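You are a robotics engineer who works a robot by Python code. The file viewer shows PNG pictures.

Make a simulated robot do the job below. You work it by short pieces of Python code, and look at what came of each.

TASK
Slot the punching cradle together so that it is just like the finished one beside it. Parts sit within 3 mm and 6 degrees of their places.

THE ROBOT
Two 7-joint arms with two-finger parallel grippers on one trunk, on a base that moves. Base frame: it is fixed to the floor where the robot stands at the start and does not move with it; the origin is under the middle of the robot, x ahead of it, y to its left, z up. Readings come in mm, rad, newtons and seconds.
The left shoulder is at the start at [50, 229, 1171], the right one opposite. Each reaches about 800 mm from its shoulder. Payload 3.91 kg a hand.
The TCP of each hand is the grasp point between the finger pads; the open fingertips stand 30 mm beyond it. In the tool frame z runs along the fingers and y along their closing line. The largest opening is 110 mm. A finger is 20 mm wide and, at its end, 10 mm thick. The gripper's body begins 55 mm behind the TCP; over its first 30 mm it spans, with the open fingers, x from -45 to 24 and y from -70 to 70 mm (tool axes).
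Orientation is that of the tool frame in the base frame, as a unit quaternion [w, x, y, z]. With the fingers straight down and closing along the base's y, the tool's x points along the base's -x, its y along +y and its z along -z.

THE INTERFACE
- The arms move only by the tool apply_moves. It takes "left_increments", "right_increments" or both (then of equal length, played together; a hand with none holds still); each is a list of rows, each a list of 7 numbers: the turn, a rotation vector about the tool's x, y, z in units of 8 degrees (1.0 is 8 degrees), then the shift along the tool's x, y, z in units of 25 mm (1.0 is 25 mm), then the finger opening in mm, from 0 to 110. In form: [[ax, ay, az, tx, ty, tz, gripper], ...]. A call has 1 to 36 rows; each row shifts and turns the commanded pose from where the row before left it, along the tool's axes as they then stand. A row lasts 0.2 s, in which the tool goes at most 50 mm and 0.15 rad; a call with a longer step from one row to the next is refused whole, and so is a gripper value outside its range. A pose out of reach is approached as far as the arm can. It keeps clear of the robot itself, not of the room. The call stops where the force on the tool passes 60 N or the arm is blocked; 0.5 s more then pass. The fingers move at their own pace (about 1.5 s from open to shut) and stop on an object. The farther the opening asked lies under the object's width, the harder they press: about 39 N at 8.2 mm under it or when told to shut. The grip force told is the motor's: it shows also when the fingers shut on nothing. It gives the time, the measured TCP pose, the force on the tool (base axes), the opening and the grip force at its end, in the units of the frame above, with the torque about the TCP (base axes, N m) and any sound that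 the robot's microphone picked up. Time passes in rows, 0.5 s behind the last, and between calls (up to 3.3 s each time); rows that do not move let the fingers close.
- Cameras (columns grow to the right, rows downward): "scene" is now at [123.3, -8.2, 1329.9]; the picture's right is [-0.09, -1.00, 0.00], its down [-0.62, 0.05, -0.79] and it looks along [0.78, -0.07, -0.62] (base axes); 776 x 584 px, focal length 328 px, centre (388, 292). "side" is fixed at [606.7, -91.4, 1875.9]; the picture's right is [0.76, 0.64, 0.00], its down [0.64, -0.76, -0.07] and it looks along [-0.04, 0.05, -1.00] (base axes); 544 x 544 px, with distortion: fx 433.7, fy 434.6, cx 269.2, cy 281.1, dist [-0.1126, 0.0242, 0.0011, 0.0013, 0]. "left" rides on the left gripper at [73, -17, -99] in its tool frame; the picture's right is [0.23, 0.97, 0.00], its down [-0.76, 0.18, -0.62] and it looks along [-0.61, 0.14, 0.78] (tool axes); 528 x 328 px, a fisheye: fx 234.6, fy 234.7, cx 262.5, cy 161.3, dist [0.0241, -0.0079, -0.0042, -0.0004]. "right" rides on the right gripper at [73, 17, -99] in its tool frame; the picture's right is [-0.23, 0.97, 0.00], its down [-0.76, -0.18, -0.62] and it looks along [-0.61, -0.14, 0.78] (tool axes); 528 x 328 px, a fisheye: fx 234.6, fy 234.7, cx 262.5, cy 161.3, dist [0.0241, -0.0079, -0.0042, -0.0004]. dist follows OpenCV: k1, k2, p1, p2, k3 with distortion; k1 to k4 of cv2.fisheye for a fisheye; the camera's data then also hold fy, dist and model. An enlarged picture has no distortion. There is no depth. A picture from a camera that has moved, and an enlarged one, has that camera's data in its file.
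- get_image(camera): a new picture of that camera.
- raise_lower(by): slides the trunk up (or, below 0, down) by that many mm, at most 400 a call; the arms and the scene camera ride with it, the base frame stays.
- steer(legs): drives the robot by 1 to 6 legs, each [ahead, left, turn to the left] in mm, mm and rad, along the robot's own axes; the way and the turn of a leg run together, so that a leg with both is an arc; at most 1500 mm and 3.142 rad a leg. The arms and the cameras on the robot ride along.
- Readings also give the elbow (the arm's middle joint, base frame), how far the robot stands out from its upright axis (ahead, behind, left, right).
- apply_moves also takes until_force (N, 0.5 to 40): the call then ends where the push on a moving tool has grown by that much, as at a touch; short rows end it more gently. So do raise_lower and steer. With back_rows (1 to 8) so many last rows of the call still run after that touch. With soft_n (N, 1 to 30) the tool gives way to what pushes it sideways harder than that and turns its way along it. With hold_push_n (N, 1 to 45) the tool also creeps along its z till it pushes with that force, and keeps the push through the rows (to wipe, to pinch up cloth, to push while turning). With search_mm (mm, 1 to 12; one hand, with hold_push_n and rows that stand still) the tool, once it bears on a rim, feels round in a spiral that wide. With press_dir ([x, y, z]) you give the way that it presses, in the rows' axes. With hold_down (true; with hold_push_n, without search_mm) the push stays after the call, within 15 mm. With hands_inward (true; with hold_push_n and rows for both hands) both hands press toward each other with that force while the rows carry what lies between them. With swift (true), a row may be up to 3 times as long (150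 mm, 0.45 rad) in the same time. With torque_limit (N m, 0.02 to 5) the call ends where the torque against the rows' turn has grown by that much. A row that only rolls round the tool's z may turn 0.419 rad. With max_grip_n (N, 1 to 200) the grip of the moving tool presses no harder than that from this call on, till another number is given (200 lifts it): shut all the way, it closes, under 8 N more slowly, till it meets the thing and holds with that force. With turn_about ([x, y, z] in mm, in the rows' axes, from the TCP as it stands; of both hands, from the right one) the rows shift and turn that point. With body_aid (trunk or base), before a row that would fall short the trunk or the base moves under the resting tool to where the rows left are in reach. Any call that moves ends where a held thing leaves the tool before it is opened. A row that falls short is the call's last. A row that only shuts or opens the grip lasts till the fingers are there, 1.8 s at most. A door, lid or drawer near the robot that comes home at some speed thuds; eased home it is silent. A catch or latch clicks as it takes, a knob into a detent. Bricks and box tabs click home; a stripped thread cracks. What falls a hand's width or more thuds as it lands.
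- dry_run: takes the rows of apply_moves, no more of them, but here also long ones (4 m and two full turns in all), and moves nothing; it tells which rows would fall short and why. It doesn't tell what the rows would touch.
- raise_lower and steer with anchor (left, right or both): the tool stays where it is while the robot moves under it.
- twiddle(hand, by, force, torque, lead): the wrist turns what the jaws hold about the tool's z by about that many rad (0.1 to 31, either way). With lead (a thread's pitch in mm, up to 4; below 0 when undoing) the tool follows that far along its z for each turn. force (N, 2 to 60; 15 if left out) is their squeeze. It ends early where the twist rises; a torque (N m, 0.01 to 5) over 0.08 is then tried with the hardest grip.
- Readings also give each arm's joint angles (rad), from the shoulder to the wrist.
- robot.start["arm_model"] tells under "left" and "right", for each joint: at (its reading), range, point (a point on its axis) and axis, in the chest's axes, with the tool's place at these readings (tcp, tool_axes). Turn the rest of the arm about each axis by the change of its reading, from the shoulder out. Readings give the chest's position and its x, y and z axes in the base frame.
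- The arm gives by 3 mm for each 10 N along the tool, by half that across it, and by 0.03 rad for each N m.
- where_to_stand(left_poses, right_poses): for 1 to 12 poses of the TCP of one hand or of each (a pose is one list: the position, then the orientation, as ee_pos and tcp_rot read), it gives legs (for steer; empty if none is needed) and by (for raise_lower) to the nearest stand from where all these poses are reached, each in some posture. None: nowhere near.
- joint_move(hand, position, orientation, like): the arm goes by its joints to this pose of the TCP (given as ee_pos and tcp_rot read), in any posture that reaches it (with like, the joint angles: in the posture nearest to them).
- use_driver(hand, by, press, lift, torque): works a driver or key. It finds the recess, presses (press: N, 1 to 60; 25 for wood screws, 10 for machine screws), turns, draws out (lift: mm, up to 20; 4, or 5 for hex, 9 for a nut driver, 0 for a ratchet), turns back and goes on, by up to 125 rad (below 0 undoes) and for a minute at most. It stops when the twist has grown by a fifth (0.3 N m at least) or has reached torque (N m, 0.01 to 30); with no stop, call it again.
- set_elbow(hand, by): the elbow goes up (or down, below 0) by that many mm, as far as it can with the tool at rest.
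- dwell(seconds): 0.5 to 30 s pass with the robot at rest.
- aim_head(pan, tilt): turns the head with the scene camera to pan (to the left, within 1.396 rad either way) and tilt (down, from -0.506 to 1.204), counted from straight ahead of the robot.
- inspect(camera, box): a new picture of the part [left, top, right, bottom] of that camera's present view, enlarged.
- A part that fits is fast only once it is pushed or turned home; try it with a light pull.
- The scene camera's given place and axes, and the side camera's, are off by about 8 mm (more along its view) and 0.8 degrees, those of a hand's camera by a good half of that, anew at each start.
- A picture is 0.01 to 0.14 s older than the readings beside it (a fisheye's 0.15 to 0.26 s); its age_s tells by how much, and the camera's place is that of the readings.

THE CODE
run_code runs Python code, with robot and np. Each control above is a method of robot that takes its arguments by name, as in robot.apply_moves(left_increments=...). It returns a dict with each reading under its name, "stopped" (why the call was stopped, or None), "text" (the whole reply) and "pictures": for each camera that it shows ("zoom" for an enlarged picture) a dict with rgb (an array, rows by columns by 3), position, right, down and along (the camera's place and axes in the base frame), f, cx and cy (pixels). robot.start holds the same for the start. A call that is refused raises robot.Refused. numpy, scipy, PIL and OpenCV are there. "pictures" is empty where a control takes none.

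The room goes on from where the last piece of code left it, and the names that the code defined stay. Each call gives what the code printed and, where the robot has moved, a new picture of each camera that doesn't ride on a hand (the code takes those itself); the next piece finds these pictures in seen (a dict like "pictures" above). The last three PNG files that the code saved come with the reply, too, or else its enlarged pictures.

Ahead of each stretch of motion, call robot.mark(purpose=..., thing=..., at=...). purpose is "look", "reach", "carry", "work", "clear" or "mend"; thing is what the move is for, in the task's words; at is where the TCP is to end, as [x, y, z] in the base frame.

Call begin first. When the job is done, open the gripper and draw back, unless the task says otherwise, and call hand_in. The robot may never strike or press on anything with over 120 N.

Request:
begin()

```text
The code runs in /workdir/runs/start0.
time: 0.0
left_ee_pos: [317.1, 156.2, 1084.3]
left_tcp_rot: [0.0, -0.001, 1.0, -0.001]
left_ft_force: [-0.3, 0.0, 0.5]
left_moment: [0.01, 0.03, 0.0]
left_grip_width: 110.1
left_finger_force: 0.1
left_joint angles: [1.862, 0.852, -1.487, 2.269, -1.227, 1.676, -1.696]
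left_elbow: [257.2, 449.5, 1234.8]
right_ee_pos: [370.8, -188.4, 1176.7]
right_tcp_rot: [0.0, 0.0, 1.0, 0.0]
right_ft_force: [-0.2, -0.2, -0.4]
right_moment: [0.05, -0.01, 0.0]
right_grip_width: 110.1
right_finger_force: 0.1
right_joint angles: [1.805, 0.801, -1.187, 1.941, -1.189, 2.011, -1.883]
right_elbow: [270.0, -439.1, 1231.1]
trunk travel left (down, up): [-391.0, 112.0]
robot x, y, heading: [-0.8, -3.4, -0.002]
stands out: [416.0, 295.0, 510.0, 507.0]
chest position: [-1.1, 1.9, 1170.9]
chest axes: [[1.0, 0.0, 0.0], [0.0, 1.0, 0.0], [0.0, 0.0, 1.0]]
head pan, tilt: [-0.087, 0.667]
at 0 s; pictures: scene, side
```

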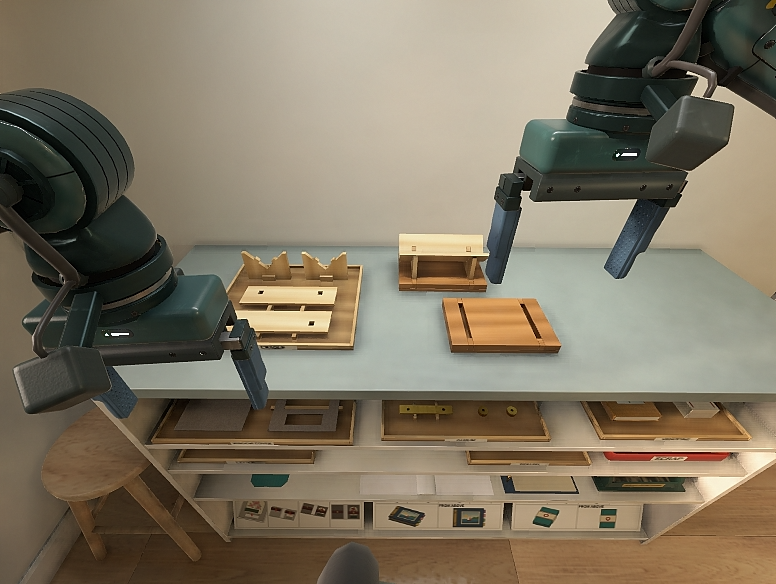

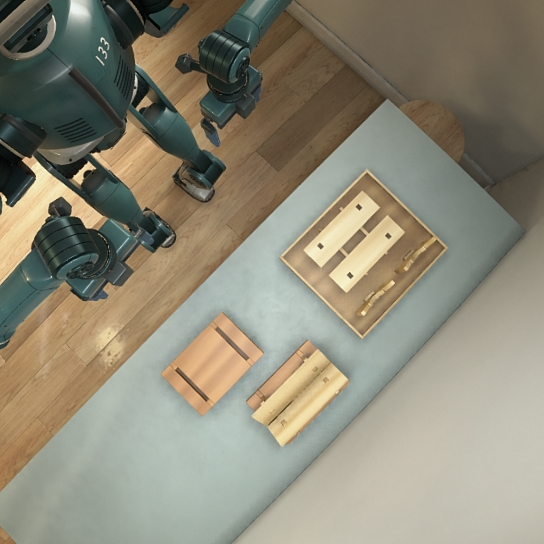

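```python
from PIL import Image
import json
def save(p,name,s=1):
    im=Image.fromarray(np.asarray(p['rgb']).astype('uint8'))
    if s!=1: im=im.resize((int(im.width*s),int(im.height*s)),Image.LANCZOS)
    im.save(name)
Z={}
def zoom(cam,box,name):
    r=robot.inspect(camera=cam,box=box)
    p=r['pictures']['zoom']; Z[name]=p; save(p,name+'.png')
    print(name,{k:(np.round(v,4).tolist() if k not in('rgb','model') else (v.shape if k=='rgb' else v)) for k,v in p.items()})
    return p
zoom('scene',[385,215,505,305],'s_model')
zoom('scene',[215,235,375,355],'s_tray')
zoom('scene',[430,275,570,370],'s_base')
print(robot.start.keys())
for c,p in robot.start['pictures'].items(): print(c,{k:v for k,v in p.items() if k!='rgb'})
print(robot.start['arm_model'])
```

```text
s_model {'position': [123.3, -8.2, 1329.9], 'right': [-0.0868, -0.9962, 0.0], 'down': [-0.616, 0.0536, -0.7859], 'along': [0.783, -0.0682, -0.6183], 'f': 2120.5, 'cx': 19.4, 'cy': 498.9, 'age_s': 0.127, 'rgb': (584, 776, 3)}
s_tray {'position': [123.3, -8.2, 1329.9], 'right': [-0.0868, -0.9962, 0.0], 'down': [-0.616, 0.0536, -0.7859], 'along': [0.783, -0.0682, -0.6183], 'f': 1590.4, 'cx': 839.0, 'cy': 277.4, 'age_s': 0.127, 'rgb': (584, 776, 3)}
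s_base {'position': [123.3, -8.2, 1329.9], 'right': [-0.0868, -0.9962, 0.0], 'down': [-0.616, 0.0536, -0.7859], 'along': [0.783, -0.0682, -0.6183], 'f': 1817.6, 'cx': -232.8, 'cy': 122.9, 'age_s': 0.127, 'rgb': (584, 776, 3)}
dict_keys(['stopped', 'text', 'time', 'left_ee_pos', 'left_tcp_rot', 'left_ft_force', 'left_moment', 'left_grip_width', 'left_finger_force', 'left_joint angles', 'left_elbow', 'right_ee_pos', 'right_tcp_rot', 'right_ft_force', 'right_moment', 'right_grip_width', 'right_finger_force', 'right_joint angles', 'right_elbow', 'trunk travel left (down, up)', 'robot x, y, heading', 'stands out', 'chest position', 'chest axes', 'head pan, tilt', 'pictures', 'arm_model'])
scene {'position': array([ 123.3,   -8.2, 1329.9]), 'right': array([-0.0868, -0.9962,  0.    ]), 'down': array([-0.616 ,  0.0536, -0.7859]), 'along': array([ 0.783 , -0.0682, -0.6183]), 'f': 327.9, 'cx': 388.0, 'cy': 292.0, 'age_s': 0.127}
right {'position': array([ 297.9, -171.2, 1274.5]), 'right': array([2.272e-01, 9.738e-01, 4.000e-04]), 'down': array([ 0.7618, -0.178 ,  0.6229]), 'along': array([ 0.6067, -0.1412, -0.7823]), 'f': 234.6, 'cx': 262.5, 'cy': 161.3, 'fy': 234.7, 'dist': array([ 0.0241, -0.0079, -0.0042, -0.0004]), 'model': 'fisheye', 'age_s': 0.242}
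left {'position': array([ 244.3,  139. , 1181.5]), 'right': array([-0.2289,  0.9735, -0.001 ]), 'down': array([0.762 , 0.1798, 0.6221]), 'along': array([ 0.6057,  0.1417, -0.783 ]), 'f': 234.6, 'cx': 262.5, 'cy': 161.3, 'fy': 234.7, 'dist': array([ 0.0241, -0.0079, -0.0042, -0.0004]), 'model': 'fisheye', 'age_s': 0.226}
side {'position': array([ 606.7,  -91.4, 1875.9]), 'right': array([0.7648, 0.6443, 0.    ]), 'down': array([ 0.6427, -0.763 , -0.0684]), 'along': array([-0.044 ,  0.0523, -0.9977]), 'f': 433.7, 'cx': 269.2, 'cy': 281.1, 'fy': 434.6, 'dist': array([-0.1126,  0.0242,  0.0011,  0.0013,  0.    ]), 'model': 'radial', 'age_s': 0.113}
{'left': {'at': [1.86244, 0.85242, -1.48737, 2.2684, -1.22766, 1.67534, -1.69733], 'range': [[-1.15192, 2.96706], [-0.40143, 2.56563], [-2.56563, 2.56563], [0.03491, 2.51327], [-2.86234, 2.86234], [-2.00713, 2.00713], [-3.00197, 3.00197]], 'point': [[50.0, 164.6, 0.0], [50.0, 229.0, 0.0], [108.6, 299.0, 17.6], [259.3, 449.3, 64.6], [290.1, 357.7, 81.4], [316.1, 156.5, 102.8], [316.2, 156.5, 47.8]], 'axis': [[0.0, -1.0, 0.0], [-0.2876, 0.0, 0.9578], [-0.6304, -0.7529, -0.1893], [0.3466, -0.0548, -0.9364], [-0.1275, 0.9863, -0.1049], [0.9917, 0.1282, 0.0003], [-0.0004, 0.0005, 1.0]], 'slides': [False, False, False, False, False, False, False], 'tcp': [316.2, 156.4, -87.2], 'tool_axes': [[-1.0, -0.0021, -0.0004], [-0.0021, 1.0, -0.0005], [0.0004, -0.0005, -1.0]]}, 'right': {'at': [1.80502, 0.80041, -1.18682, 1.94046, -1.18787, 2.00992, -1.88251], 'range': [[-1.15192, 2.96706], [-0.40143, 2.56563], [-2.56563, 2.56563], [0.03491, 2.51327], [-2.86234, 2.86234], [-2.00713, 2.00713], [-3.00197, 3.00197]], 'point': [[50.0, -164.6, 0.0], [50.0, -229.0, 0.0], [113.0, -295.7, 15.0], [271.2, -438.5, 60.5], [314.5, -364.6, 108.1], [371.2, -188.9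, 194.9], [371.2, -188.8, 139.9]], 'axis': [[0.0, -1.0, 0.0], [0.2321, 0.0, -0.9727], [0.6774, -0.7176, 0.1616], [-0.4767, -0.2609, 0.8395], [0.2777, 0.8614, 0.4254], [-0.9518, 0.3068, 0.0001], [0.0, 0.0002, -1.0]], 'slides': [False, False, False, False, False, False, False], 'tcp': [371.2, -188.8, 4.9], 'tool_axes': [[-1.0, 0.0001, 0.0], [0.0001, 1.0, 0.0002], [0.0, 0.0002, -1.0]]}}
at 0 s; pictures: s_model.png, s_tray.png, s_base.png
```

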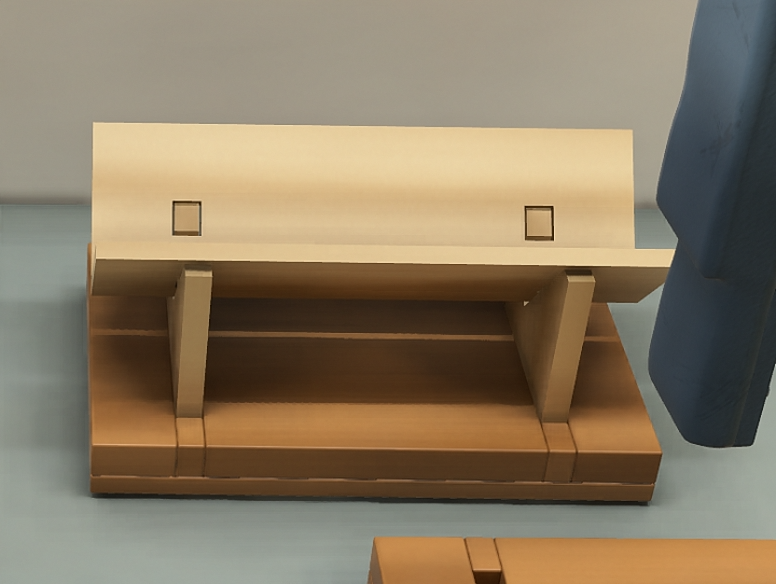

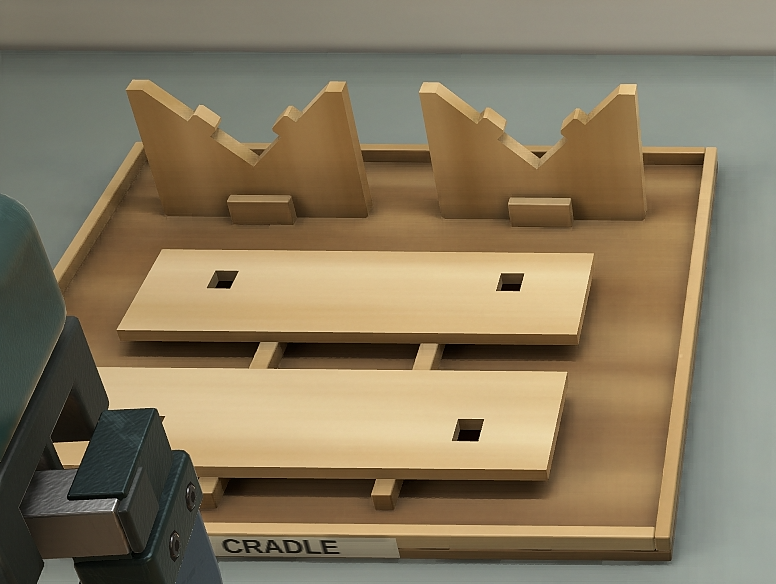

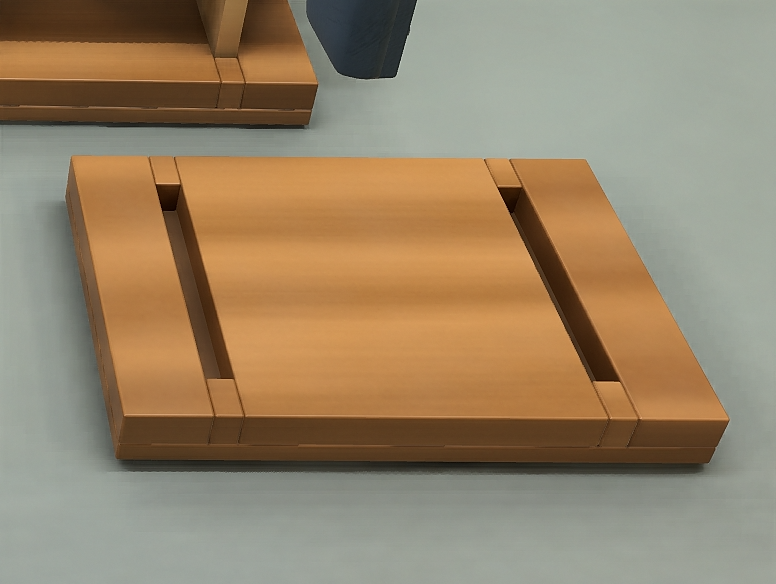

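```python
zoom('side',[238,330,360,452],'o_model')
zoom('side',[275,165,455,345],'o_tray')
zoom('side',[153,303,273,423],'o_base')
```

```text
o_model {'position': [606.7, -91.4, 1875.9], 'right': [0.7648, 0.6443, 0.0], 'down': [0.6427, -0.763, -0.0684], 'along': [-0.044, 0.0523, -0.9977], 'f': 1884.6, 'cx': 139.7, 'cy': -212.5, 'age_s': 0.113, 'rgb': (544, 544, 3)}
o_tray {'position': [606.7, -91.4, 1875.9], 'right': [0.7648, 0.6443, 0.0], 'down': [0.6427, -0.763, -0.0684], 'along': [-0.044, 0.0523, -0.9977], 'f': 1274.0, 'cx': -17.2, 'cy': 351.6, 'age_s': 0.113, 'rgb': (544, 544, 3)}
o_base {'position': [606.7, -91.4, 1875.9], 'right': [0.7648, 0.6443, 0.0], 'down': [0.6427, -0.763, -0.0684], 'along': [-0.044, 0.0523, -0.9977], 'f': 1925.2, 'cx': 526.9, 'cy': -97.2, 'age_s': 0.113, 'rgb': (544, 544, 3)}
at 0 s; pictures: o_model.png, o_tray.png, o_base.png
```

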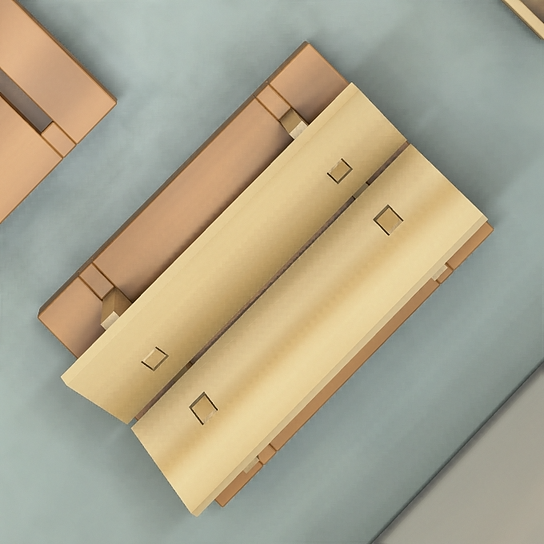

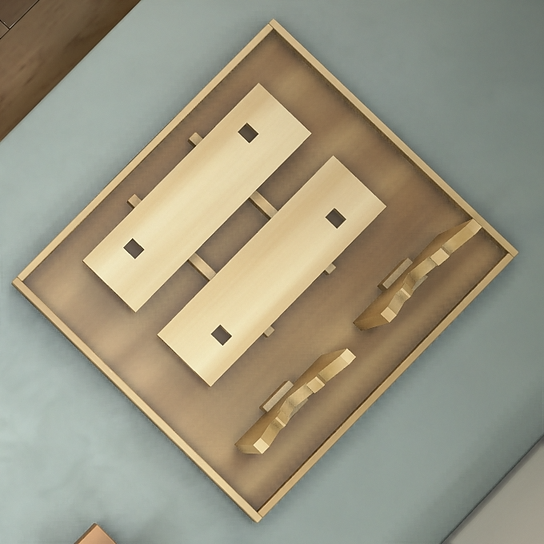

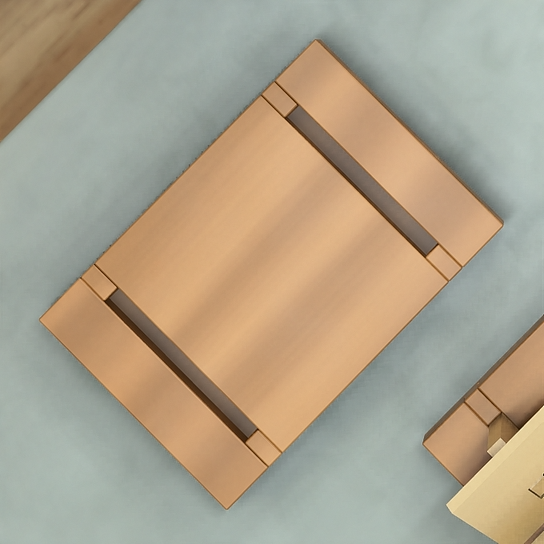

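```python
zoom('scene',[235,240,300,288],'s_e1')
zoom('scene',[293,240,358,288],'s_e2')
L=robot.get_image(camera='left')['pictures']['left']; R=robot.get_image(camera='right')['pictures']['right']
Image.fromarray(np.vstack([L['rgb'],R['rgb']]).astype('uint8')).resize((1056,1312),Image.LANCZOS).save('hands.png')
```

```text
s_e1 {'position': [123.3, -8.2, 1329.9], 'right': [-0.0868, -0.9962, 0.0], 'down': [-0.616, 0.0536, -0.7859], 'along': [0.783, -0.0682, -0.6183], 'f': 3914.8, 'cx': 1826.6, 'cy': 626.3, 'age_s': 0.127, 'rgb': (584, 776, 3)}
s_e2 {'position': [123.3, -8.2, 1329.9], 'right': [-0.0868, -0.9962, 0.0], 'down': [-0.616, 0.0536, -0.7859], 'along': [0.783, -0.0682, -0.6183], 'f': 3914.8, 'cx': 1134.2, 'cy': 626.3, 'age_s': 0.127, 'rgb': (584, 776, 3)}
at 0 s; pictures: s_e1.png, s_e2.png, hands.png
```

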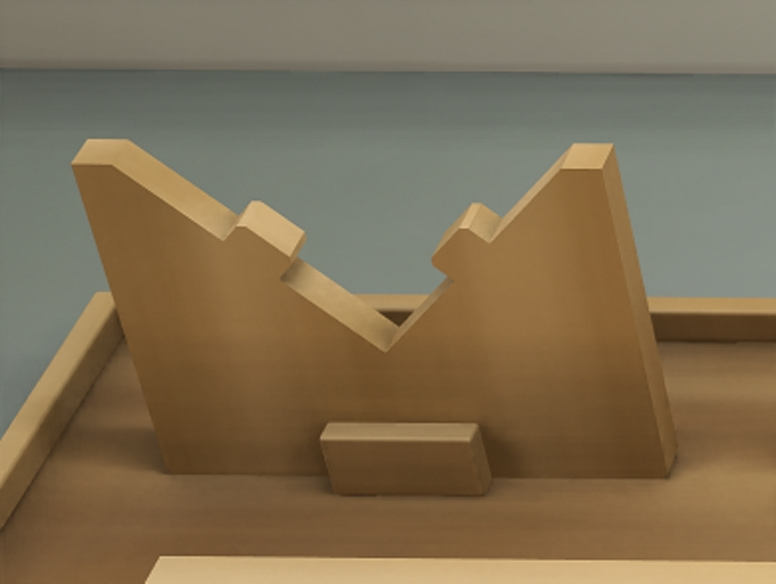

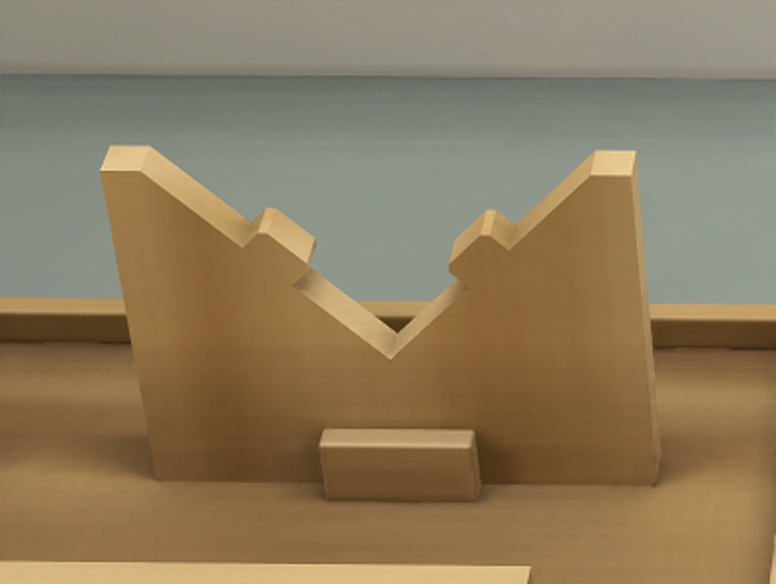

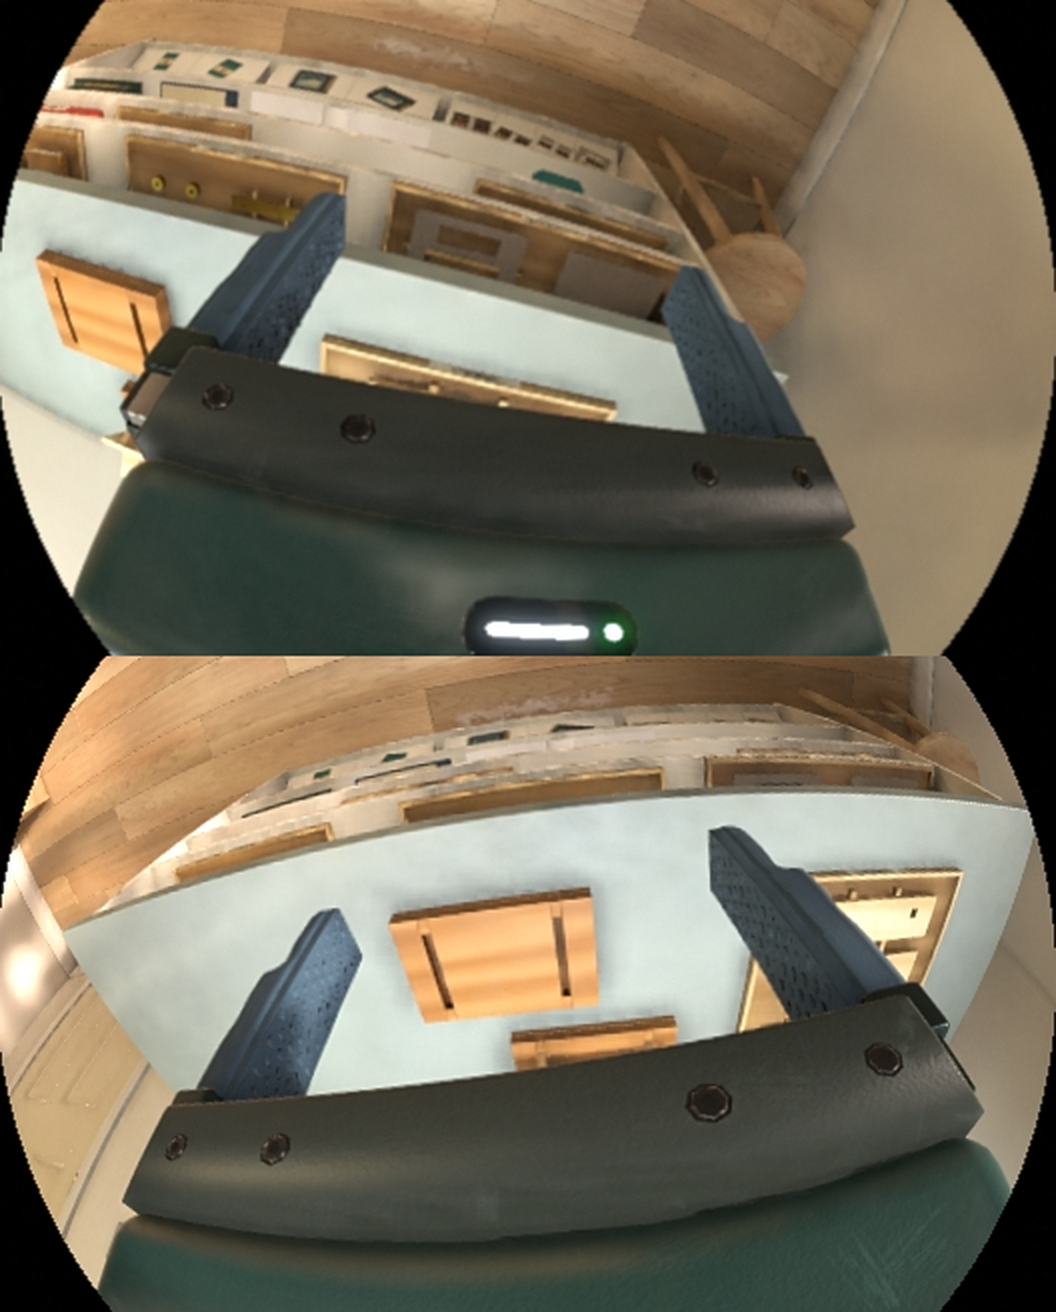

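```python
import cv2
from scipy.spatial.transform import Rotation as Rot
from scipy.optimize import least_squares
np.set_printoptions(precision=2,suppress=True,linewidth=160)
def camR(p): return np.array([p['right'],p['down'],p['along']],float).T
def ray(p,u,v):
    x=(u-p['cx'])/p['f']; y=(v-p['cy'])/p.get('fy',p['f'])
    if p.get('model')=='fisheye':
        q=cv2.fisheye.undistortPoints(np.array([[[x,y]]],float),np.eye(3),np.array(p['dist'],float))[0,0]; x,y=q
    elif p.get('model')=='radial':
        q=cv2.undistortPoints(np.array([[[x,y]]],float),np.eye(3),np.array(p['dist'],float))[0,0]; x,y=q
    d=camR(p)@np.array([x,y,1.]); return np.array(p['position'],float),d/np.linalg.norm(d)
def proj(p,P):
    P=np.atleast_2d(np.array(P,float)); c=(P-np.array(p['position']))@camR(p)
    x=c[:,0]/c[:,2]; y=c[:,1]/c[:,2]
    if p.get('model')=='fisheye':
        r=np.hypot(c[:,0],c[:,1]); th=np.arctan2(r,c[:,2]); k=p['dist']
        td=th*(1+k[0]*th**2+k[1]*th**4+k[2]*th**6+k[3]*th**8); x=c[:,0]/r*td; y=c[:,1]/r*td
    elif p.get('model')=='radial':
        k1,k2,p1,p2,k3=p['dist']; r2=x*x+y*y; s=1+k1*r2+k2*r2*r2+k3*r2**3
        x,y=x*s+2*p1*x*y+p2*(r2+2*x*x), y*s+p1*(r2+2*y*y)+2*p2*x*y
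    return np.stack([x*p['f']+p['cx'],y*p.get('fy',p['f'])+p['cy']],1)
def tri(obs):
    A=np.zeros((3,3));b=np.zeros(3);rs=[]
    for p,u,v in obs:
        o,d=ray(p,u,v);M=np.eye(3)-np.outer(d,d);A+=M;b+=M@o;rs.append((o,M))
    X=np.linalg.solve(A,b); return X,[round(float(np.linalg.norm(M@(X-o))),1) for o,M in rs]
def onz(p,u,v,z):
    o,d=ray(p,u,v); return o+d*(z-o[2])/d[2]
pairs={
'base far+y':(('s_base',72,155),('o_base',504,224)),
'base far-y':(('s_base',586,159),('o_base',226,509)),
'base near-y':(('s_base',729,421),('o_base',39,320)),
'base near+y':(('s_base',123,415),('o_base',317,39)),
'b2 far+y':(('s_tray',161,249),('o_tray',335,155)),
'b2 far+y*':(('s_tray',161,249),('o_tray',386,206)),
'b2 far-y':(('s_tray',593,253),('o_tray',210,386)),
'b2 near-y':(('s_tray',580,334),('o_tray',158,336)),
'b2 near+y':(('s_tray',117,330),('o_tray',335,155)),
'b1 far-y':(('s_tray',567,372),('o_tray',135,312)),
'b1 near-y':(('s_tray',549,470),('o_tray',83,261)),
'tray far-y':(('s_tray',717,148),('o_tray',257,522)),
'tray near-y':(('s_tray',671,537),('o_tray',12,282)),
'tray far+y':(('s_tray',136,142),('o_tray',518,254)),
'm far+y':(('s_model',93,122),('o_model',488,219)),
'm far-y':(('s_model',632,129),('o_model',196,517)),
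'mb near+y':(('s_model',91,446),('o_model',306,41)),
'mb near-y':(('s_model',662,453),('o_model',38,316)),
}
for k,ob in pairs.items():
    X,e=tri([(Z[n],u,v) for n,u,v in ob]); print(k,X,e)
```

```text
base far+y [ 659.84 -173.45  882.26] [0.7, 0.7]
base far-y [ 644.36 -374.63  878.56] [0.8, 0.8]
base near-y [ 509.4  -364.22  876.33] [0.0, 0.0]
base near+y [ 525.53 -162.29  880.77] [0.5, 0.5]
b2 far+y [673.04 234.19 931.55] [7.2, 7.2]
b2 far+y* [731.02 251.57 887.96] [0.2, 0.2]
b2 far-y [715.57  54.18 884.32] [0.1, 0.1]
b2 near-y [659.81  58.25 882.64] [0.1, 0.1]
b2 near+y [675.12 257.38 886.63] [0.1, 0.1]
b1 far-y [634.    61.8  883.61] [0.7, 0.7]
b1 near-y [577.13  66.43 882.73] [0.5, 0.5]
tray far-y [811.86  -4.05 875.5 ] [1.0, 1.0]
tray near-y [544.71  18.92 874.87] [0.8, 0.8]
tray far+y [835.41 291.25 880.53] [0.1, 0.1]
m far+y [829.91 -95.91 949.84] [1.5, 1.5]
m far-y [ 812.53 -296.68  946.75] [2.3, 2.3]
mb near+y [714.94 -84.96 884.59] [0.0, 0.0]
mb near-y [ 699.34 -284.76  880.21] [1.1, 1.1]
at 0 s; pictures: none, as the robot has not moved
```

```python
S0=robot.start['pictures']['scene'];O0=robot.start['pictures']['side']
for uv in [(388,99),(0,495),(525,231),(232,543)]: print('table',onz(O0,*uv,862))
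for uv in [(300,391),(700,393)]: print('table s',onz(S0,*uv,860))
for uv,z in [((210,198),30),((172,242),30),((175,140),500),((130,215),500)]: print('foot',onz(O0,*uv,z))
print(onz(S0,352,544,50))
zoom('side',[352,272,404,324],'o_e2')
zoom('side',[390,228,442,280],'o_e1')
zoom('side',[245,385,311,451],'o_m2')
```

```text
table [495.68 498.18 862.  ]
table [ 395.3  -857.42  862.  ]
table [962.87 461.15 862.  ]
table [ 889.71 -563.29  862.  ]
table s [463.99 110.07 860.  ]
table s [ 402.21 -554.13  860.  ]
foot [ 94.87 116.07  30.  ]
foot [  94.66 -136.11   30.  ]
foot [  5.38 137.36 500.  ]
foot [  59.15 -146.97  500.  ]
[457.46  78.05  50.  ]
o_e2 {'position': [606.7, -91.4, 1875.9], 'right': [0.7648, 0.6443, 0.0], 'down': [0.6427, -0.763, -0.0684], 'along': [-0.044, 0.0523, -0.9977], 'f': 4438.2, 'cx': -850.2, 'cy': 97.9, 'age_s': 0.113, 'rgb': (544, 544, 3)}
o_e1 {'position': [606.7, -91.4, 1875.9], 'right': [0.7648, 0.6443, 0.0], 'down': [0.6427, -0.763, -0.0684], 'along': [-0.044, 0.0523, -0.9977], 'f': 4348.7, 'cx': -1220.7, 'cy': 548.9, 'age_s': 0.113, 'rgb': (544, 544, 3)}
o_m2 {'position': [606.7, -91.4, 1875.9], 'right': [0.7648, 0.6443, 0.0], 'down': [0.6427, -0.763, -0.0684], 'along': [-0.044, 0.0523, -0.9977], 'f': 3459.2, 'cx': 201.3, 'cy': -831.4, 'age_s': 0.113, 'rgb': (544, 544, 3)}
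at 0 s; pictures: o_e2.png, o_e1.png, o_m2.png
```

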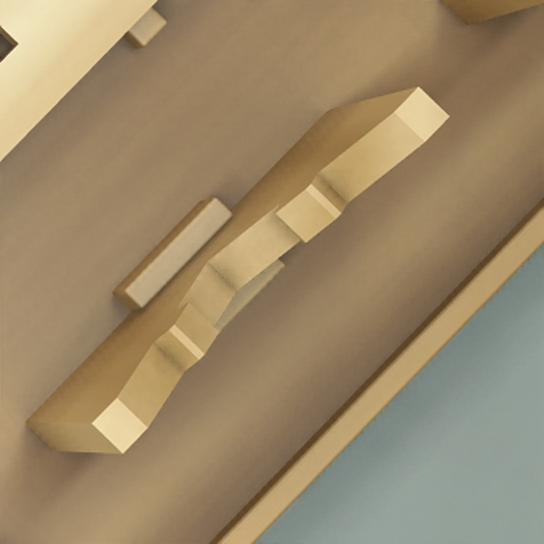

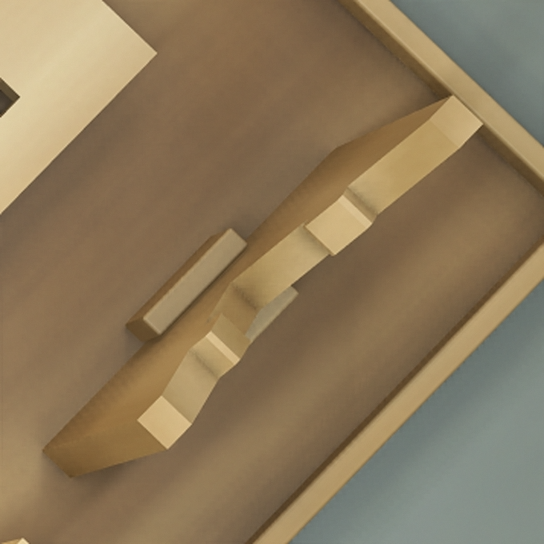

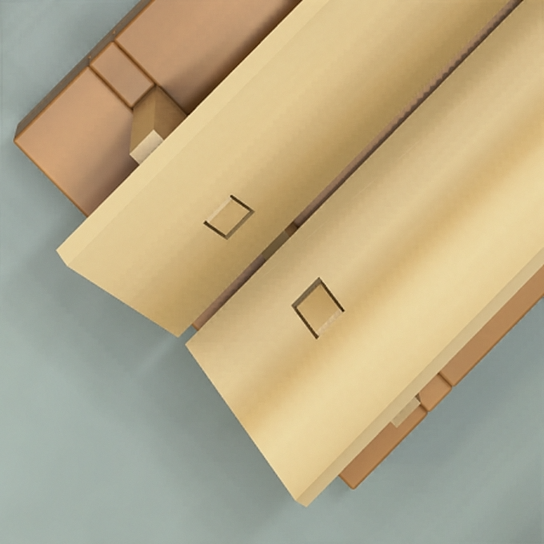

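```python
A,e=tri([(Z['s_e2'],101,170),(Z['o_e2'],418,86)]);print(A,e)
B,e=tri([(Z['s_e2'],634,177),(Z['o_e2'],92,423)]);print(B,e)
print(tri([(Z['s_e2'],109,146),(Z['o_e2'],450,116)]),tri([(Z['s_e2'],636,151),(Z['o_e2'],123,454)]))
u=(A-B);print(np.linalg.norm(u));u/=np.linalg.norm(u)
n=np.cross(u,[0,0,1]);n/=np.linalg.norm(n);w=np.cross(n,u);C=(A+B)/2
def onplane(p,uu,vv,C,n):
    o,d=ray(p,uu,vv);return o+d*((C-o)@n)/(d@n)
for uv in [(101,170),(142,171),(242,247),(257,233),(265,232),(308,265),(308,272),(293,286),(390,359),(466,289),(449,273),(449,266),(485,236),(494,236),(509,250),(590,176),(634,177),(655,485),(157,479)]:
    X=onplane(Z['s_e2'],*uv,C,n)-C;print(uv,round(X@u,1),round(X@w,1))
zoom('side',[300,228,356,284],'o_b1')
zoom('side',[322,250,378,306],'o_b2')
zoom('scene',[285,280,350,340],'s_b')
```

```text
[768.36 130.96 942.92] [0.7, 0.7]
[760.97  31.82 940.64] [1.0, 1.0]
(array([777.56, 130.53, 942.57]), [0.6, 0.6]) (array([770.05,  31.26, 940.78]), [0.7, 0.7])
99.43758492508968
(101, 170) 49.1 -0.1
(142, 171) 41.4 -0.2
(242, 247) 24.7 -16.8
(257, 233) 21.5 -13.6
(265, 232) 19.9 -13.4
(308, 265) 12.6 -20.7
(308, 272) 12.8 -22.3
(293, 286) 16.0 -25.5
(390, 359) -1.0 -42.2
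(466, 289) -17.1 -25.7
(449, 273) -14.1 -22.1
(449, 266) -14.3 -20.5
(485, 236) -21.7 -13.6
(494, 236) -23.4 -13.6
(509, 250) -26.0 -16.7
(590, 176) -42.5 0.0
(634, 177) -50.7 -0.1
(655, 485) -50.9 -71.8
(157, 479) 48.0 -71.7
o_b1 {'position': [606.7, -91.4, 1875.9], 'right': [0.7648, 0.6443, 0.0], 'down': [0.6427, -0.763, -0.0684], 'along': [-0.044, 0.0523, -0.9977], 'f': 4180.1, 'cx': -297.1, 'cy': 514.9, 'age_s': 0.113, 'rgb': (544, 544, 3)}
o_b2 {'position': [606.7, -91.4, 1875.9], 'right': [0.7648, 0.6443, 0.0], 'down': [0.6427, -0.763, -0.0684], 'along': [-0.044, 0.0523, -0.9977], 'f': 4166.6, 'cx': -508.2, 'cy': 302.1, 'age_s': 0.113, 'rgb': (544, 544, 3)}
s_b {'position': [123.3, -8.2, 1329.9], 'right': [-0.0868, -0.9962, 0.0], 'down': [-0.616, 0.0536, -0.7859], 'along': [0.783, -0.0682, -0.6183], 'f': 3191.7, 'cx': 1074.2, 'cy': 116.8, 'age_s': 0.127, 'rgb': (584, 776, 3)}
at 0 s; pictures: o_b1.png, o_b2.png, s_b.png
```

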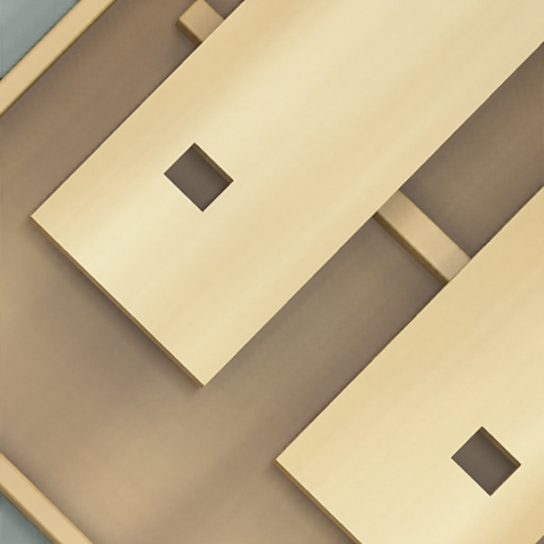

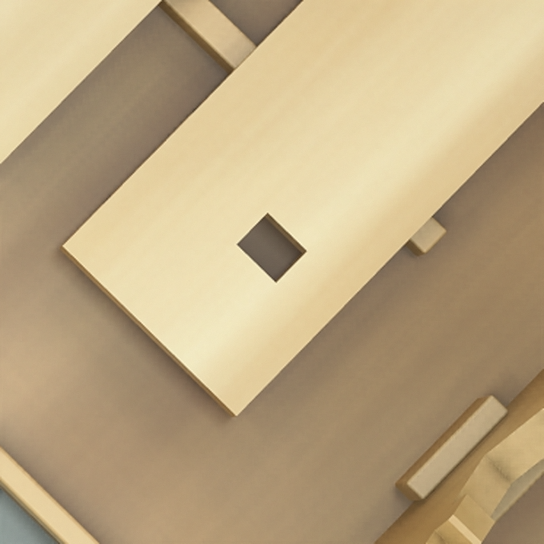

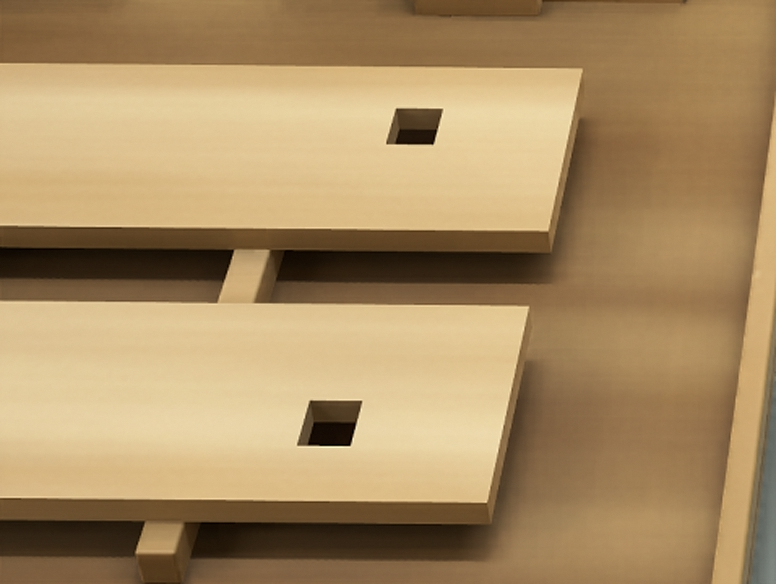

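```python
def Rz(a): return Rot.from_euler('z',a,degrees=True).as_matrix()
P0=dict(bx=585,by=-268,ba=-4.5,bz=880,bL=200,bW=135,sy=70,sw=10,sl=101,
 mx=775,my=-190,ma=-4.5,
 e1x=780,e1y=215,e2x=770,e2y=80,ta=-4.5,ez=870,eW=100,eH=72,eT=9,
 p1x=612,p1y=165,p2x=695,p2y=155,pz=885,pL=200,pW=56,pT=6,hx=6,hy=70,hw=13,hl=11,p1a=-4.5,p2a=-4.5,vz=900,s0=8)
def pt(P,k):
    o=k[0]
    if o=='base': return np.array([P['bx'],P['by'],P['bz']])+Rz(P['ba'])@[k[1]*P['bW']/2,k[2]*P['bL']/2,0]
    if o=='mbase': return np.array([P['mx'],P['my'],P['bz']])+Rz(P['ma'])@[k[1]*P['bW']/2,k[2]*P['bL']/2,0]
    if o=='slot': return np.array([P['bx'],P['by'],P['bz']])+Rz(P['ba'])@[k[2]*P['sl']/2,k[1]*P['sy']+k[3]*P['sw']/2,0]
    if o in('e1','e2'): return np.array([P[o+'x'],P[o+'y'],P['ez']])+Rz(P['ta'])@[k[1]*P['eT']/2,k[2]*P['eW']/2,k[3]*P['eH']]
    if o in('p1','p2'): return np.array([P[o+'x'],P[o+'y'],P['pz']])+Rz(P[o+'a'])@[k[1]*P['pW']/2,k[2]*P['pL']/2,-k[3]*P['pT']]
    if o in('h1','h2'):
        q='p'+o[1]; s=-1 if o=='h1' else 1
        return np.array([P[q+'x'],P[q+'y'],P['pz']])+Rz(P[q+'a'])@[s*P['hx']+k[2]*P['hw']/2,k[1]*P['hy']+k[3]*P['hl']/2,0]
    if o=='mb': # side(+1 far), y sign, up(0/1), top(0/1)
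        s=P['s0']+k[3]*P['pW']; t=k[4]*P['pT']; c=np.sqrt(.5)
        return np.array([P['mx'],P['my'],P['vz']])+Rz(P['ma'])@[k[1]*(s-t)*c,k[2]*P['pL']/2,(s+t)*c]
OB=[
('s_base',('base',1,1),72,155),('s_base',('base',1,-1),586,159),('s_base',('base',-1,-1),729,421),('s_base',('base',-1,1),123,415),
('o_base',('base',1,1),504,224),('o_base',('base',1,-1),226,509),('o_base',('base',-1,-1),39,320),('o_base',('base',-1,1),317,39),
('s_base',('slot',1,1,1),156,184),('s_base',('slot',1,1,-1),181,184),('s_base',('slot',1,-1,1),206,378),('s_base',('slot',1,-1,-1),234,378),
('s_base',('slot',-1,1,1),497,187),('s_base',('slot',-1,1,-1),523,187),('s_base',('slot',-1,-1,1),593,381),('s_base',('slot',-1,-1,-1),621,381),
('o_base',('slot',1,1,1),439,244),('o_base',('slot',1,1,-1),425,258),('o_base',('slot',1,-1,1),298,105),('o_base',('slot',1,-1,-1),285,118),
('o_base',('slot',-1,1,1),258,429),('o_base',('slot',-1,1,-1),245,443),('o_base',('slot',-1,-1,1),118,287),('o_base',('slot',-1,-1,-1),104,301),
('s_e2',('e2',-1,1,1),101,170),('s_e2',('e2',-1,-1,1),634,177),('s_e2',('e2',1,1,1),109,146),('s_e2',('e2',1,-1,1),636,151),('s_e2',('e2',-1,1,0),157,479),('s_e2',('e2',-1,-1,0),657,485),
('o_e2',('e2',-1,1,1),418,86),('o_e2',('e2',-1,-1,1),92,423),('o_e2',('e2',1,1,1),450,116),('o_e2',('e2',1,-1,1),123,454),('o_e2',('e2',-1,-1,0),26,424),
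('s_e1',('e1',-1,1,1),71,164),('s_e1',('e1',-1,-1,1),603,169),('s_e1',('e1',1,1,1),88,139),('s_e1',('e1',1,-1,1),613,144),('s_e1',('e1',-1,1,0),167,474),('s_e1',('e1',-1,-1,0),669,478),
('o_e1',('e1',-1,1,1),453,95),('o_e1',('e1',-1,-1,1),137,419),('o_e1',('e1',1,1,1),483,124),('o_e1',('e1',1,-1,1),167,449),('o_e1',('e1',-1,-1,0),42,451),
('s_tray',('p2',1,1,0),161,249),('s_tray',('p2',-1,1,0),117,330),('s_b',('p2',1,-1,0),582,69),('s_b',('p2',-1,-1,0),553,232),('s_b',('p2',-1,-1,1),552,252),
('s_b',('p1',1,-1,0),529,307),('s_b',('p1',-1,-1,0),490,502),('s_b',('p1',-1,-1,1),491,524),
('o_tray',('p2',1,1,0),386,206),('o_tray',('p2',-1,1,0),335,155),('o_b2',('p2',1,-1,0),238,415),('o_b2',('p2',-1,-1,0),64,245),
('o_tray',('p1',1,1,0),311,133),('o_tray',('p1',-1,1,0),259,83),('o_b1',('p1',1,-1,0),205,385),('o_b1',('p1',-1,-1,0),32,215),
('o_b1',('h1',-1,-1,1),194,143),('o_b1',('h1',-1,-1,-1),164,174),('o_b1',('h1',-1,1,1),233,181),('o_b1',('h1',-1,1,-1),203,212),
('o_b2',('h2',-1,-1,1),267,213),('o_b2',('h2',-1,-1,-1),237,244),('o_b2',('h2',-1,1,1),307,251),('o_b2',('h2',-1,1,-1),276,282),
('s_b',('h2',-1,1,1),396,109),('s_b',('h2',-1,1,-1),442,109),('s_b',('h2',-1,-1,1),387,144),('s_b',('h2',-1,-1,-1),433,144),
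('s_b',('h1',-1,1,1),311,401),('s_b',('h1',-1,1,-1),362,401),('s_b',('h1',-1,-1,1),297,446),('s_b',('h1',-1,-1,-1),351,446),
('s_model',('mbase',-1,1),91,446),('s_model',('mbase',-1,-1),662,453),('o_model',('mbase',-1,1),306,41),('o_m2',('mbase',-1,-1),14,139),('o_m2',('mbase',1,-1),354,489),('o_model',('mbase',1,1),494,228),
('s_model',('mb',1,1,1,1),93,122),('s_model',('mb',1,-1,1,1),632,129),('s_model',('mb',-1,1,1,1),96,243),('s_model',('mb',-1,1,1,0),96,259),
('o_m2',('mb',1,-1,1,1),293,498),('o_m2',('mb',1,-1,1,0),305,507),('o_m2',('mb',1,-1,0,1),185,345),('o_m2',('mb',-1,-1,0,1),178,338),('o_m2',('mb',-1,-1,1,0),56,250),('o_m2',('mb',-1,-1,1,1),66,264),
('o_model',('mb',-1,1,1,0),352,82),('o_model',('mb',1,1,1,0),488,219),('o_model',('mb',1,1,0,1),411,144),
]
def adj(p,d):
    q=dict(p); Rc=Rot.from_rotvec(np.radians(d[3:])).as_matrix()@camR(p)
    q['position']=np.array(p['position'])+d[:3]; q['right'],q['down'],q['along']=Rc.T; return q
keys=list(P0)
def res(x):
    P=dict(zip(keys,x[12:])); r=[]
    for n,k,u,v in OB:
        p=adj(Z[n],x[:6] if n[0]=='s' else x[6:12]); r+=list((proj(p,pt(P,k))[0]-[u,v])/1.2)
    r+=list(x[:12]/np.array([6,6,6,.5,.5,.5]*2))
    return np.array(r)
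sol=least_squares(res,np.r_[np.zeros(12),[P0[k] for k in keys]],loss='soft_l1')
sd=np.sqrt(np.diag(np.linalg.inv(sol.jac.T@sol.jac)))
print(sol.x[:12]);P=dict(zip(keys,sol.x[12:]))
print({k:(round(float(v),1),round(float(s),1)) for k,v,s in zip(keys,sol.x[12:],sd[12:])})
r=res(sol.x)[:-12].reshape(-1,2)*1.2;print(np.sqrt((r**2).mean()))
for o,e in zip(OB,r):
    if np.abs(e).max()>2.5: print(o,e)
```

```text
[-0.48  0.48  0.5  -0.46  0.07  0.38  0.48 -0.48 -0.5   0.1   0.29 -0.34]
{'bx': (579.7, 5.5), 'by': (-265.5, 5.4), 'ba': (-4.8, 0.4), 'bz': (887.3, 9.6), 'bL': (198.8, 2.4), 'bW': (134.8, 1.7), 'sy': (64.8, 0.8), 'sw': (9.6, 0.3), 'sl': (100.9, 1.2), 'mx': (769.7, 6.8), 'my': (-189.3, 5.7), 'ma': (-5.3, 0.4), 'e1x': (777.4, 7.0), 'e1y': (216.8, 6.3), 'e2x': (766.0, 6.7), 'e2y': (81.9, 5.6), 'ta': (-4.9, 0.4), 'ez': (870.0, 9.8), 'eW': (99.6, 1.2), 'eH': (71.6, 0.9), 'eT': (9.0, 0.2), 'p1x': (610.5, 5.7), 'p1y': (164.1, 5.5), 'p2x': (692.1, 6.2), 'p2y': (156.4, 5.7), 'pz': (884.6, 9.6), 'pL': (199.3, 2.4), 'pW': (57.5, 0.7), 'pT': (5.9, 0.3), 'hx': (6.9, 0.2), 'hy': (64.8, 0.8), 'hw': (13.0, 0.2), 'hl': (10.4, 0.2), 'p1a': (-4.8, 0.5), 'p2a': (-4.9, 0.5), 'vz': (904.2, 9.4), 's0': (7.9, 0.3)}
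0.7522809081513645
('s_b', ('p2', -1, -1, 0), 553, 232) [-4.31 -1.03]
('o_model', ('mbase', -1, 1), 306, 41) [2.85 1.69]
at 0 s; pictures: none, as the robot has not moved
```

```python
AM=robot.start['arm_model']
def fk(h,q):
    m=AM[h];Rr=np.eye(3);t=np.zeros(3);pts=[]
    for i in range(7):
        a=np.array(m['axis'][i]);a=a/np.linalg.norm(a);p=np.array(m['point'][i]);pts.append(Rr@p+t)
        Ri=Rot.from_rotvec(a*(q[i]-m['at'][i])).as_matrix();t=Rr@(p-Ri@p)+t;Rr=Rr@Ri
    return Rr@np.array(m['tcp'])+t,Rr@np.array(m['tool_axes']).T,pts
def ik(h,p,Rm,stand,q0=None,zc=1171):
    Rb=Rz(stand[2]);p=Rb.T@(np.array(p)-[stand[0],stand[1],zc]);Rm=Rb.T@Rm
    rg=np.array(AM[h]['range']);q0=np.array(AM[h]['at'] if q0 is None else q0);q0=np.clip(q0,rg[:,0]+.01,rg[:,1]-.01)
    def f(q):
        a,b,_=fk(h,q);mg=np.minimum(q-rg[:,0],rg[:,1]-q)
        return np.r_[a-p,200*Rot.from_matrix(b@Rm.T).as_rotvec(),np.maximum(0,.5-mg)*1.0,.02*(q-q0)]
    s=least_squares(f,q0,bounds=(rg[:,0],rg[:,1]),max_nfev=60);q=s.x
    pts=fk(h,q)[2]
    return q,np.linalg.norm(s.fun[:6]),np.minimum(q-rg[:,0],rg[:,1]-q).min(),pts[3],pts[5]
def frame(x,z):
    z=np.array(z,float);z/=np.linalg.norm(z);x=np.array(x,float);x-=z*(x@z);x/=np.linalg.norm(x);return np.stack([x,np.cross(z,x),z],1)
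def quat(Rm): q=Rot.from_matrix(Rm).as_quat();return [q[3],q[0],q[1],q[2]]
def Rq(q): return Rot.from_quat([q[1],q[2],q[3],q[0]]).as_matrix()
T=Rz(-4.85)
Rpick=T@frame([0,-1,0],[0,0,-1]);RslotF=T@frame([1,0,0],[0,0,-1]);RslotN=T@frame([-1,0,0],[0,0,-1]);Rfar=T@frame([0,-1,0],[1,0,-1])
poses=[('e1','left',[777,217,917],Rpick),('e1up','left',[777,217,1010],Rpick),('e2','left',[766,82,917],Rpick),('s1F','left',[585,-201,922],RslotF),('s2F','left',[574,-330,922],RslotF),('s1N','left',[585,-201,922],RslotN),('s2N','left',[574,-330,922],RslotN),
('p1','left',[610,164,905],Rpick),('p2','left',[697,216,905],Rpick),('far','left',[587,-266,949],Rfar),('nearR-','right',[534,-262,953],Rfar),('nearR+','right',[534,-262,953],T@frame([0,1,0],[1,0,-1]))]
import time
for st in [(150,-120,-15),(160,-100,-20)]:
    print(st)
    for n,h,p,Rm in poses:
        best=None
        for q7 in(-1.7,1.2):
            q0=list(AM[h]['at']);q0[6]=q7;o=ik(h,p,Rm,st,q0)
            if best is None or o[1]-o[2]<best[1]-best[2]:best=o
        print(n,best[0],round(best[1],1),round(best[2],2),best[3].round(),best[4].round())
print(robot.where_to_stand(left_poses=[list(p)+quat(Rm) for n,h,p,Rm in poses if h=='left'],right_poses=[list(p)+quat(Rm) for n,h,p,Rm in poses if h=='right'])['text'])
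print(onz(O0,290,10,0),onz(O0,490,185,0))
zoom('scene',[280,500,420,584],'s_low');zoom('scene',[470,160,690,300],'s_rf');zoom('side',[20,60,260,300],'o_rob')
```

```text
(150, -120, -15)
e1 [ 1.49  1.05 -1.67  1.11 -1.53  1.41 -1.33] 0.0 0.6 [222. 487. -15.] [518. 488. -64.]
e1up [ 1.87  1.04 -1.97  1.14 -1.37  1.51 -1.33] 0.0 0.5 [218. 487.  44.] [518. 488.  29.]
e2 [ 1.49  0.88 -1.65  1.28 -1.58  1.42 -0.98] 0.0 0.59 [263. 455. -19.] [543. 355. -64.]
s1F [ 1.48  0.35 -1.64  1.66 -1.66  1.47  1.49] 0.0 0.53 [346. 318. -28.] [441.  34. -59.]
s2F [ 1.45 -0.07 -1.59  1.19 -1.68  1.51  1.44] 0.0 0.33 [355. 187. -39.] [464. -93. -59.]
s1N [ 1.55  0.35 -1.73  1.66 -1.61  1.41 -1.65] 0.0 0.6 [348. 316. -10.] [441.  34. -59.]
s2N [ 1.45 -0.07 -1.59  1.19 -1.68  1.51 -1.7 ] 0.0 0.33 [355. 187. -39.] [464. -93. -59.]
p1 [ 1.52  1.43 -1.77  1.98 -1.68  1.35 -0.83] 0.0 0.53 [113. 533.  -7.] [371. 393. -76.]
p2 [ 1.49  1.29 -1.71  1.55 -1.59  1.35 -1.13] 0.0 0.65 [153. 522. -11.] [441. 466. -76.]
far [ 1.68  0.05 -1.95  1.83 -2.28  1.53  0.53] 0.0 0.45 [359. 225.  27.] [328. -52. -88.]
nearR- [ 1.91  0.28 -2.2   2.27 -2.48  1.26 -2.59] 0.0 0.24 [ 339. -300.   88.] [275. -62. -84.]
nearR+ [ 1.68  0.41 -2.    2.27 -2.53  1.41  0.34] 0.0 0.24 [ 341. -334.   24.] [275. -62. -84.]
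(160, -100, -20)
e1 [ 1.5   1.22 -1.69  1.3  -1.54  1.39 -1.22] 0.0 0.62 [175. 513. -11.] [471. 509. -64.]
e1up [ 1.99  1.2  -2.07  1.32 -1.4   1.51 -1.23] 0.0 0.5 [171. 512.  44.] [471. 509.  29.]
e2 [ 1.51  1.02 -1.68  1.44 -1.58  1.4  -0.88] 0.0 0.6 [230. 482. -14.] [507. 378. -64.]
s1F [ 1.5   0.41 -1.67  1.72 -1.66  1.46  1.59] 0.0 0.55 [341. 334. -23.] [434.  50. -59.]
s2F [ 1.45 -0.02 -1.6   1.24 -1.68  1.51  1.52] 0.0 0.39 [357. 204. -39.] [468. -75. -59.]
s1N [ 1.54  0.4  -1.72  1.72 -1.62  1.41 -1.55] 0.0 0.59 [343. 333. -11.] [434.  50. -59.]
s2N [ 1.45 -0.01 -1.6   1.24 -1.68  1.51 -1.62] 0.0 0.39 [357. 204. -39.] [468. -75. -59.]
p1 [ 1.54  1.56 -1.81  2.09 -1.71  1.34 -0.75] 0.0 0.42 [ 74. 539.  -5.] [332. 402. -76.]
p2 [ 1.52  1.44 -1.76  1.69 -1.61  1.34 -1.05] 0.0 0.67 [109. 534.  -6.] [396. 481. -76.]
far [ 1.74  0.04 -2.01  1.85 -2.21  1.54  0.62] 0.0 0.44 [358. 224.  43.] [328. -45. -88.]
nearR- [ 1.94  0.25 -2.22  2.26 -2.5   1.18 -2.61] 0.0 0.25 [ 338. -291.   98.] [277. -59. -84.]
nearR+ [ 1.8   0.34 -2.1   2.26 -2.52  1.27  0.39] 0.0 0.25 [ 342. -316.   59.] [277. -59. -84.]
legs: [[150.0, 0.0, 0.0], [0.0, 0.0, -1.047]]
by: 100.0
[-232.38 1056.56   -0.  ] [1010.28  990.4    -0.  ]
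s_low {'position': [123.3, -8.2, 1329.9], 'right': [-0.0868, -0.9962, 0.0], 'down': [-0.616, 0.0536, -0.7859], 'along': [0.783, -0.0682, -0.6183], 'f': 1817.6, 'cx': 598.6, 'cy': -1034.5, 'age_s': 0.127, 'rgb': (584, 776, 3)}
s_rf {'position': [123.3, -8.2, 1329.9], 'right': [-0.0868, -0.9962, 0.0], 'down': [-0.616, 0.0536, -0.7859], 'along': [0.783, -0.0682, -0.6183], 'f': 1156.6, 'cx': -289.2, 'cy': 510.7, 'age_s': 0.127, 'rgb': (584, 776, 3)}
o_rob {'position': [606.7, -91.4, 1875.9], 'right': [0.7648, 0.6443, 0.0], 'down': [0.6427, -0.763, -0.0684], 'along': [-0.044, 0.0523, -0.9977], 'f': 912.4, 'cx': 563.3, 'cy': 500.9, 'age_s': 0.113, 'rgb': (544, 544, 3)}
at 0 s; pictures: scene, side, s_low.png, s_rf.png, o_rob.png
```

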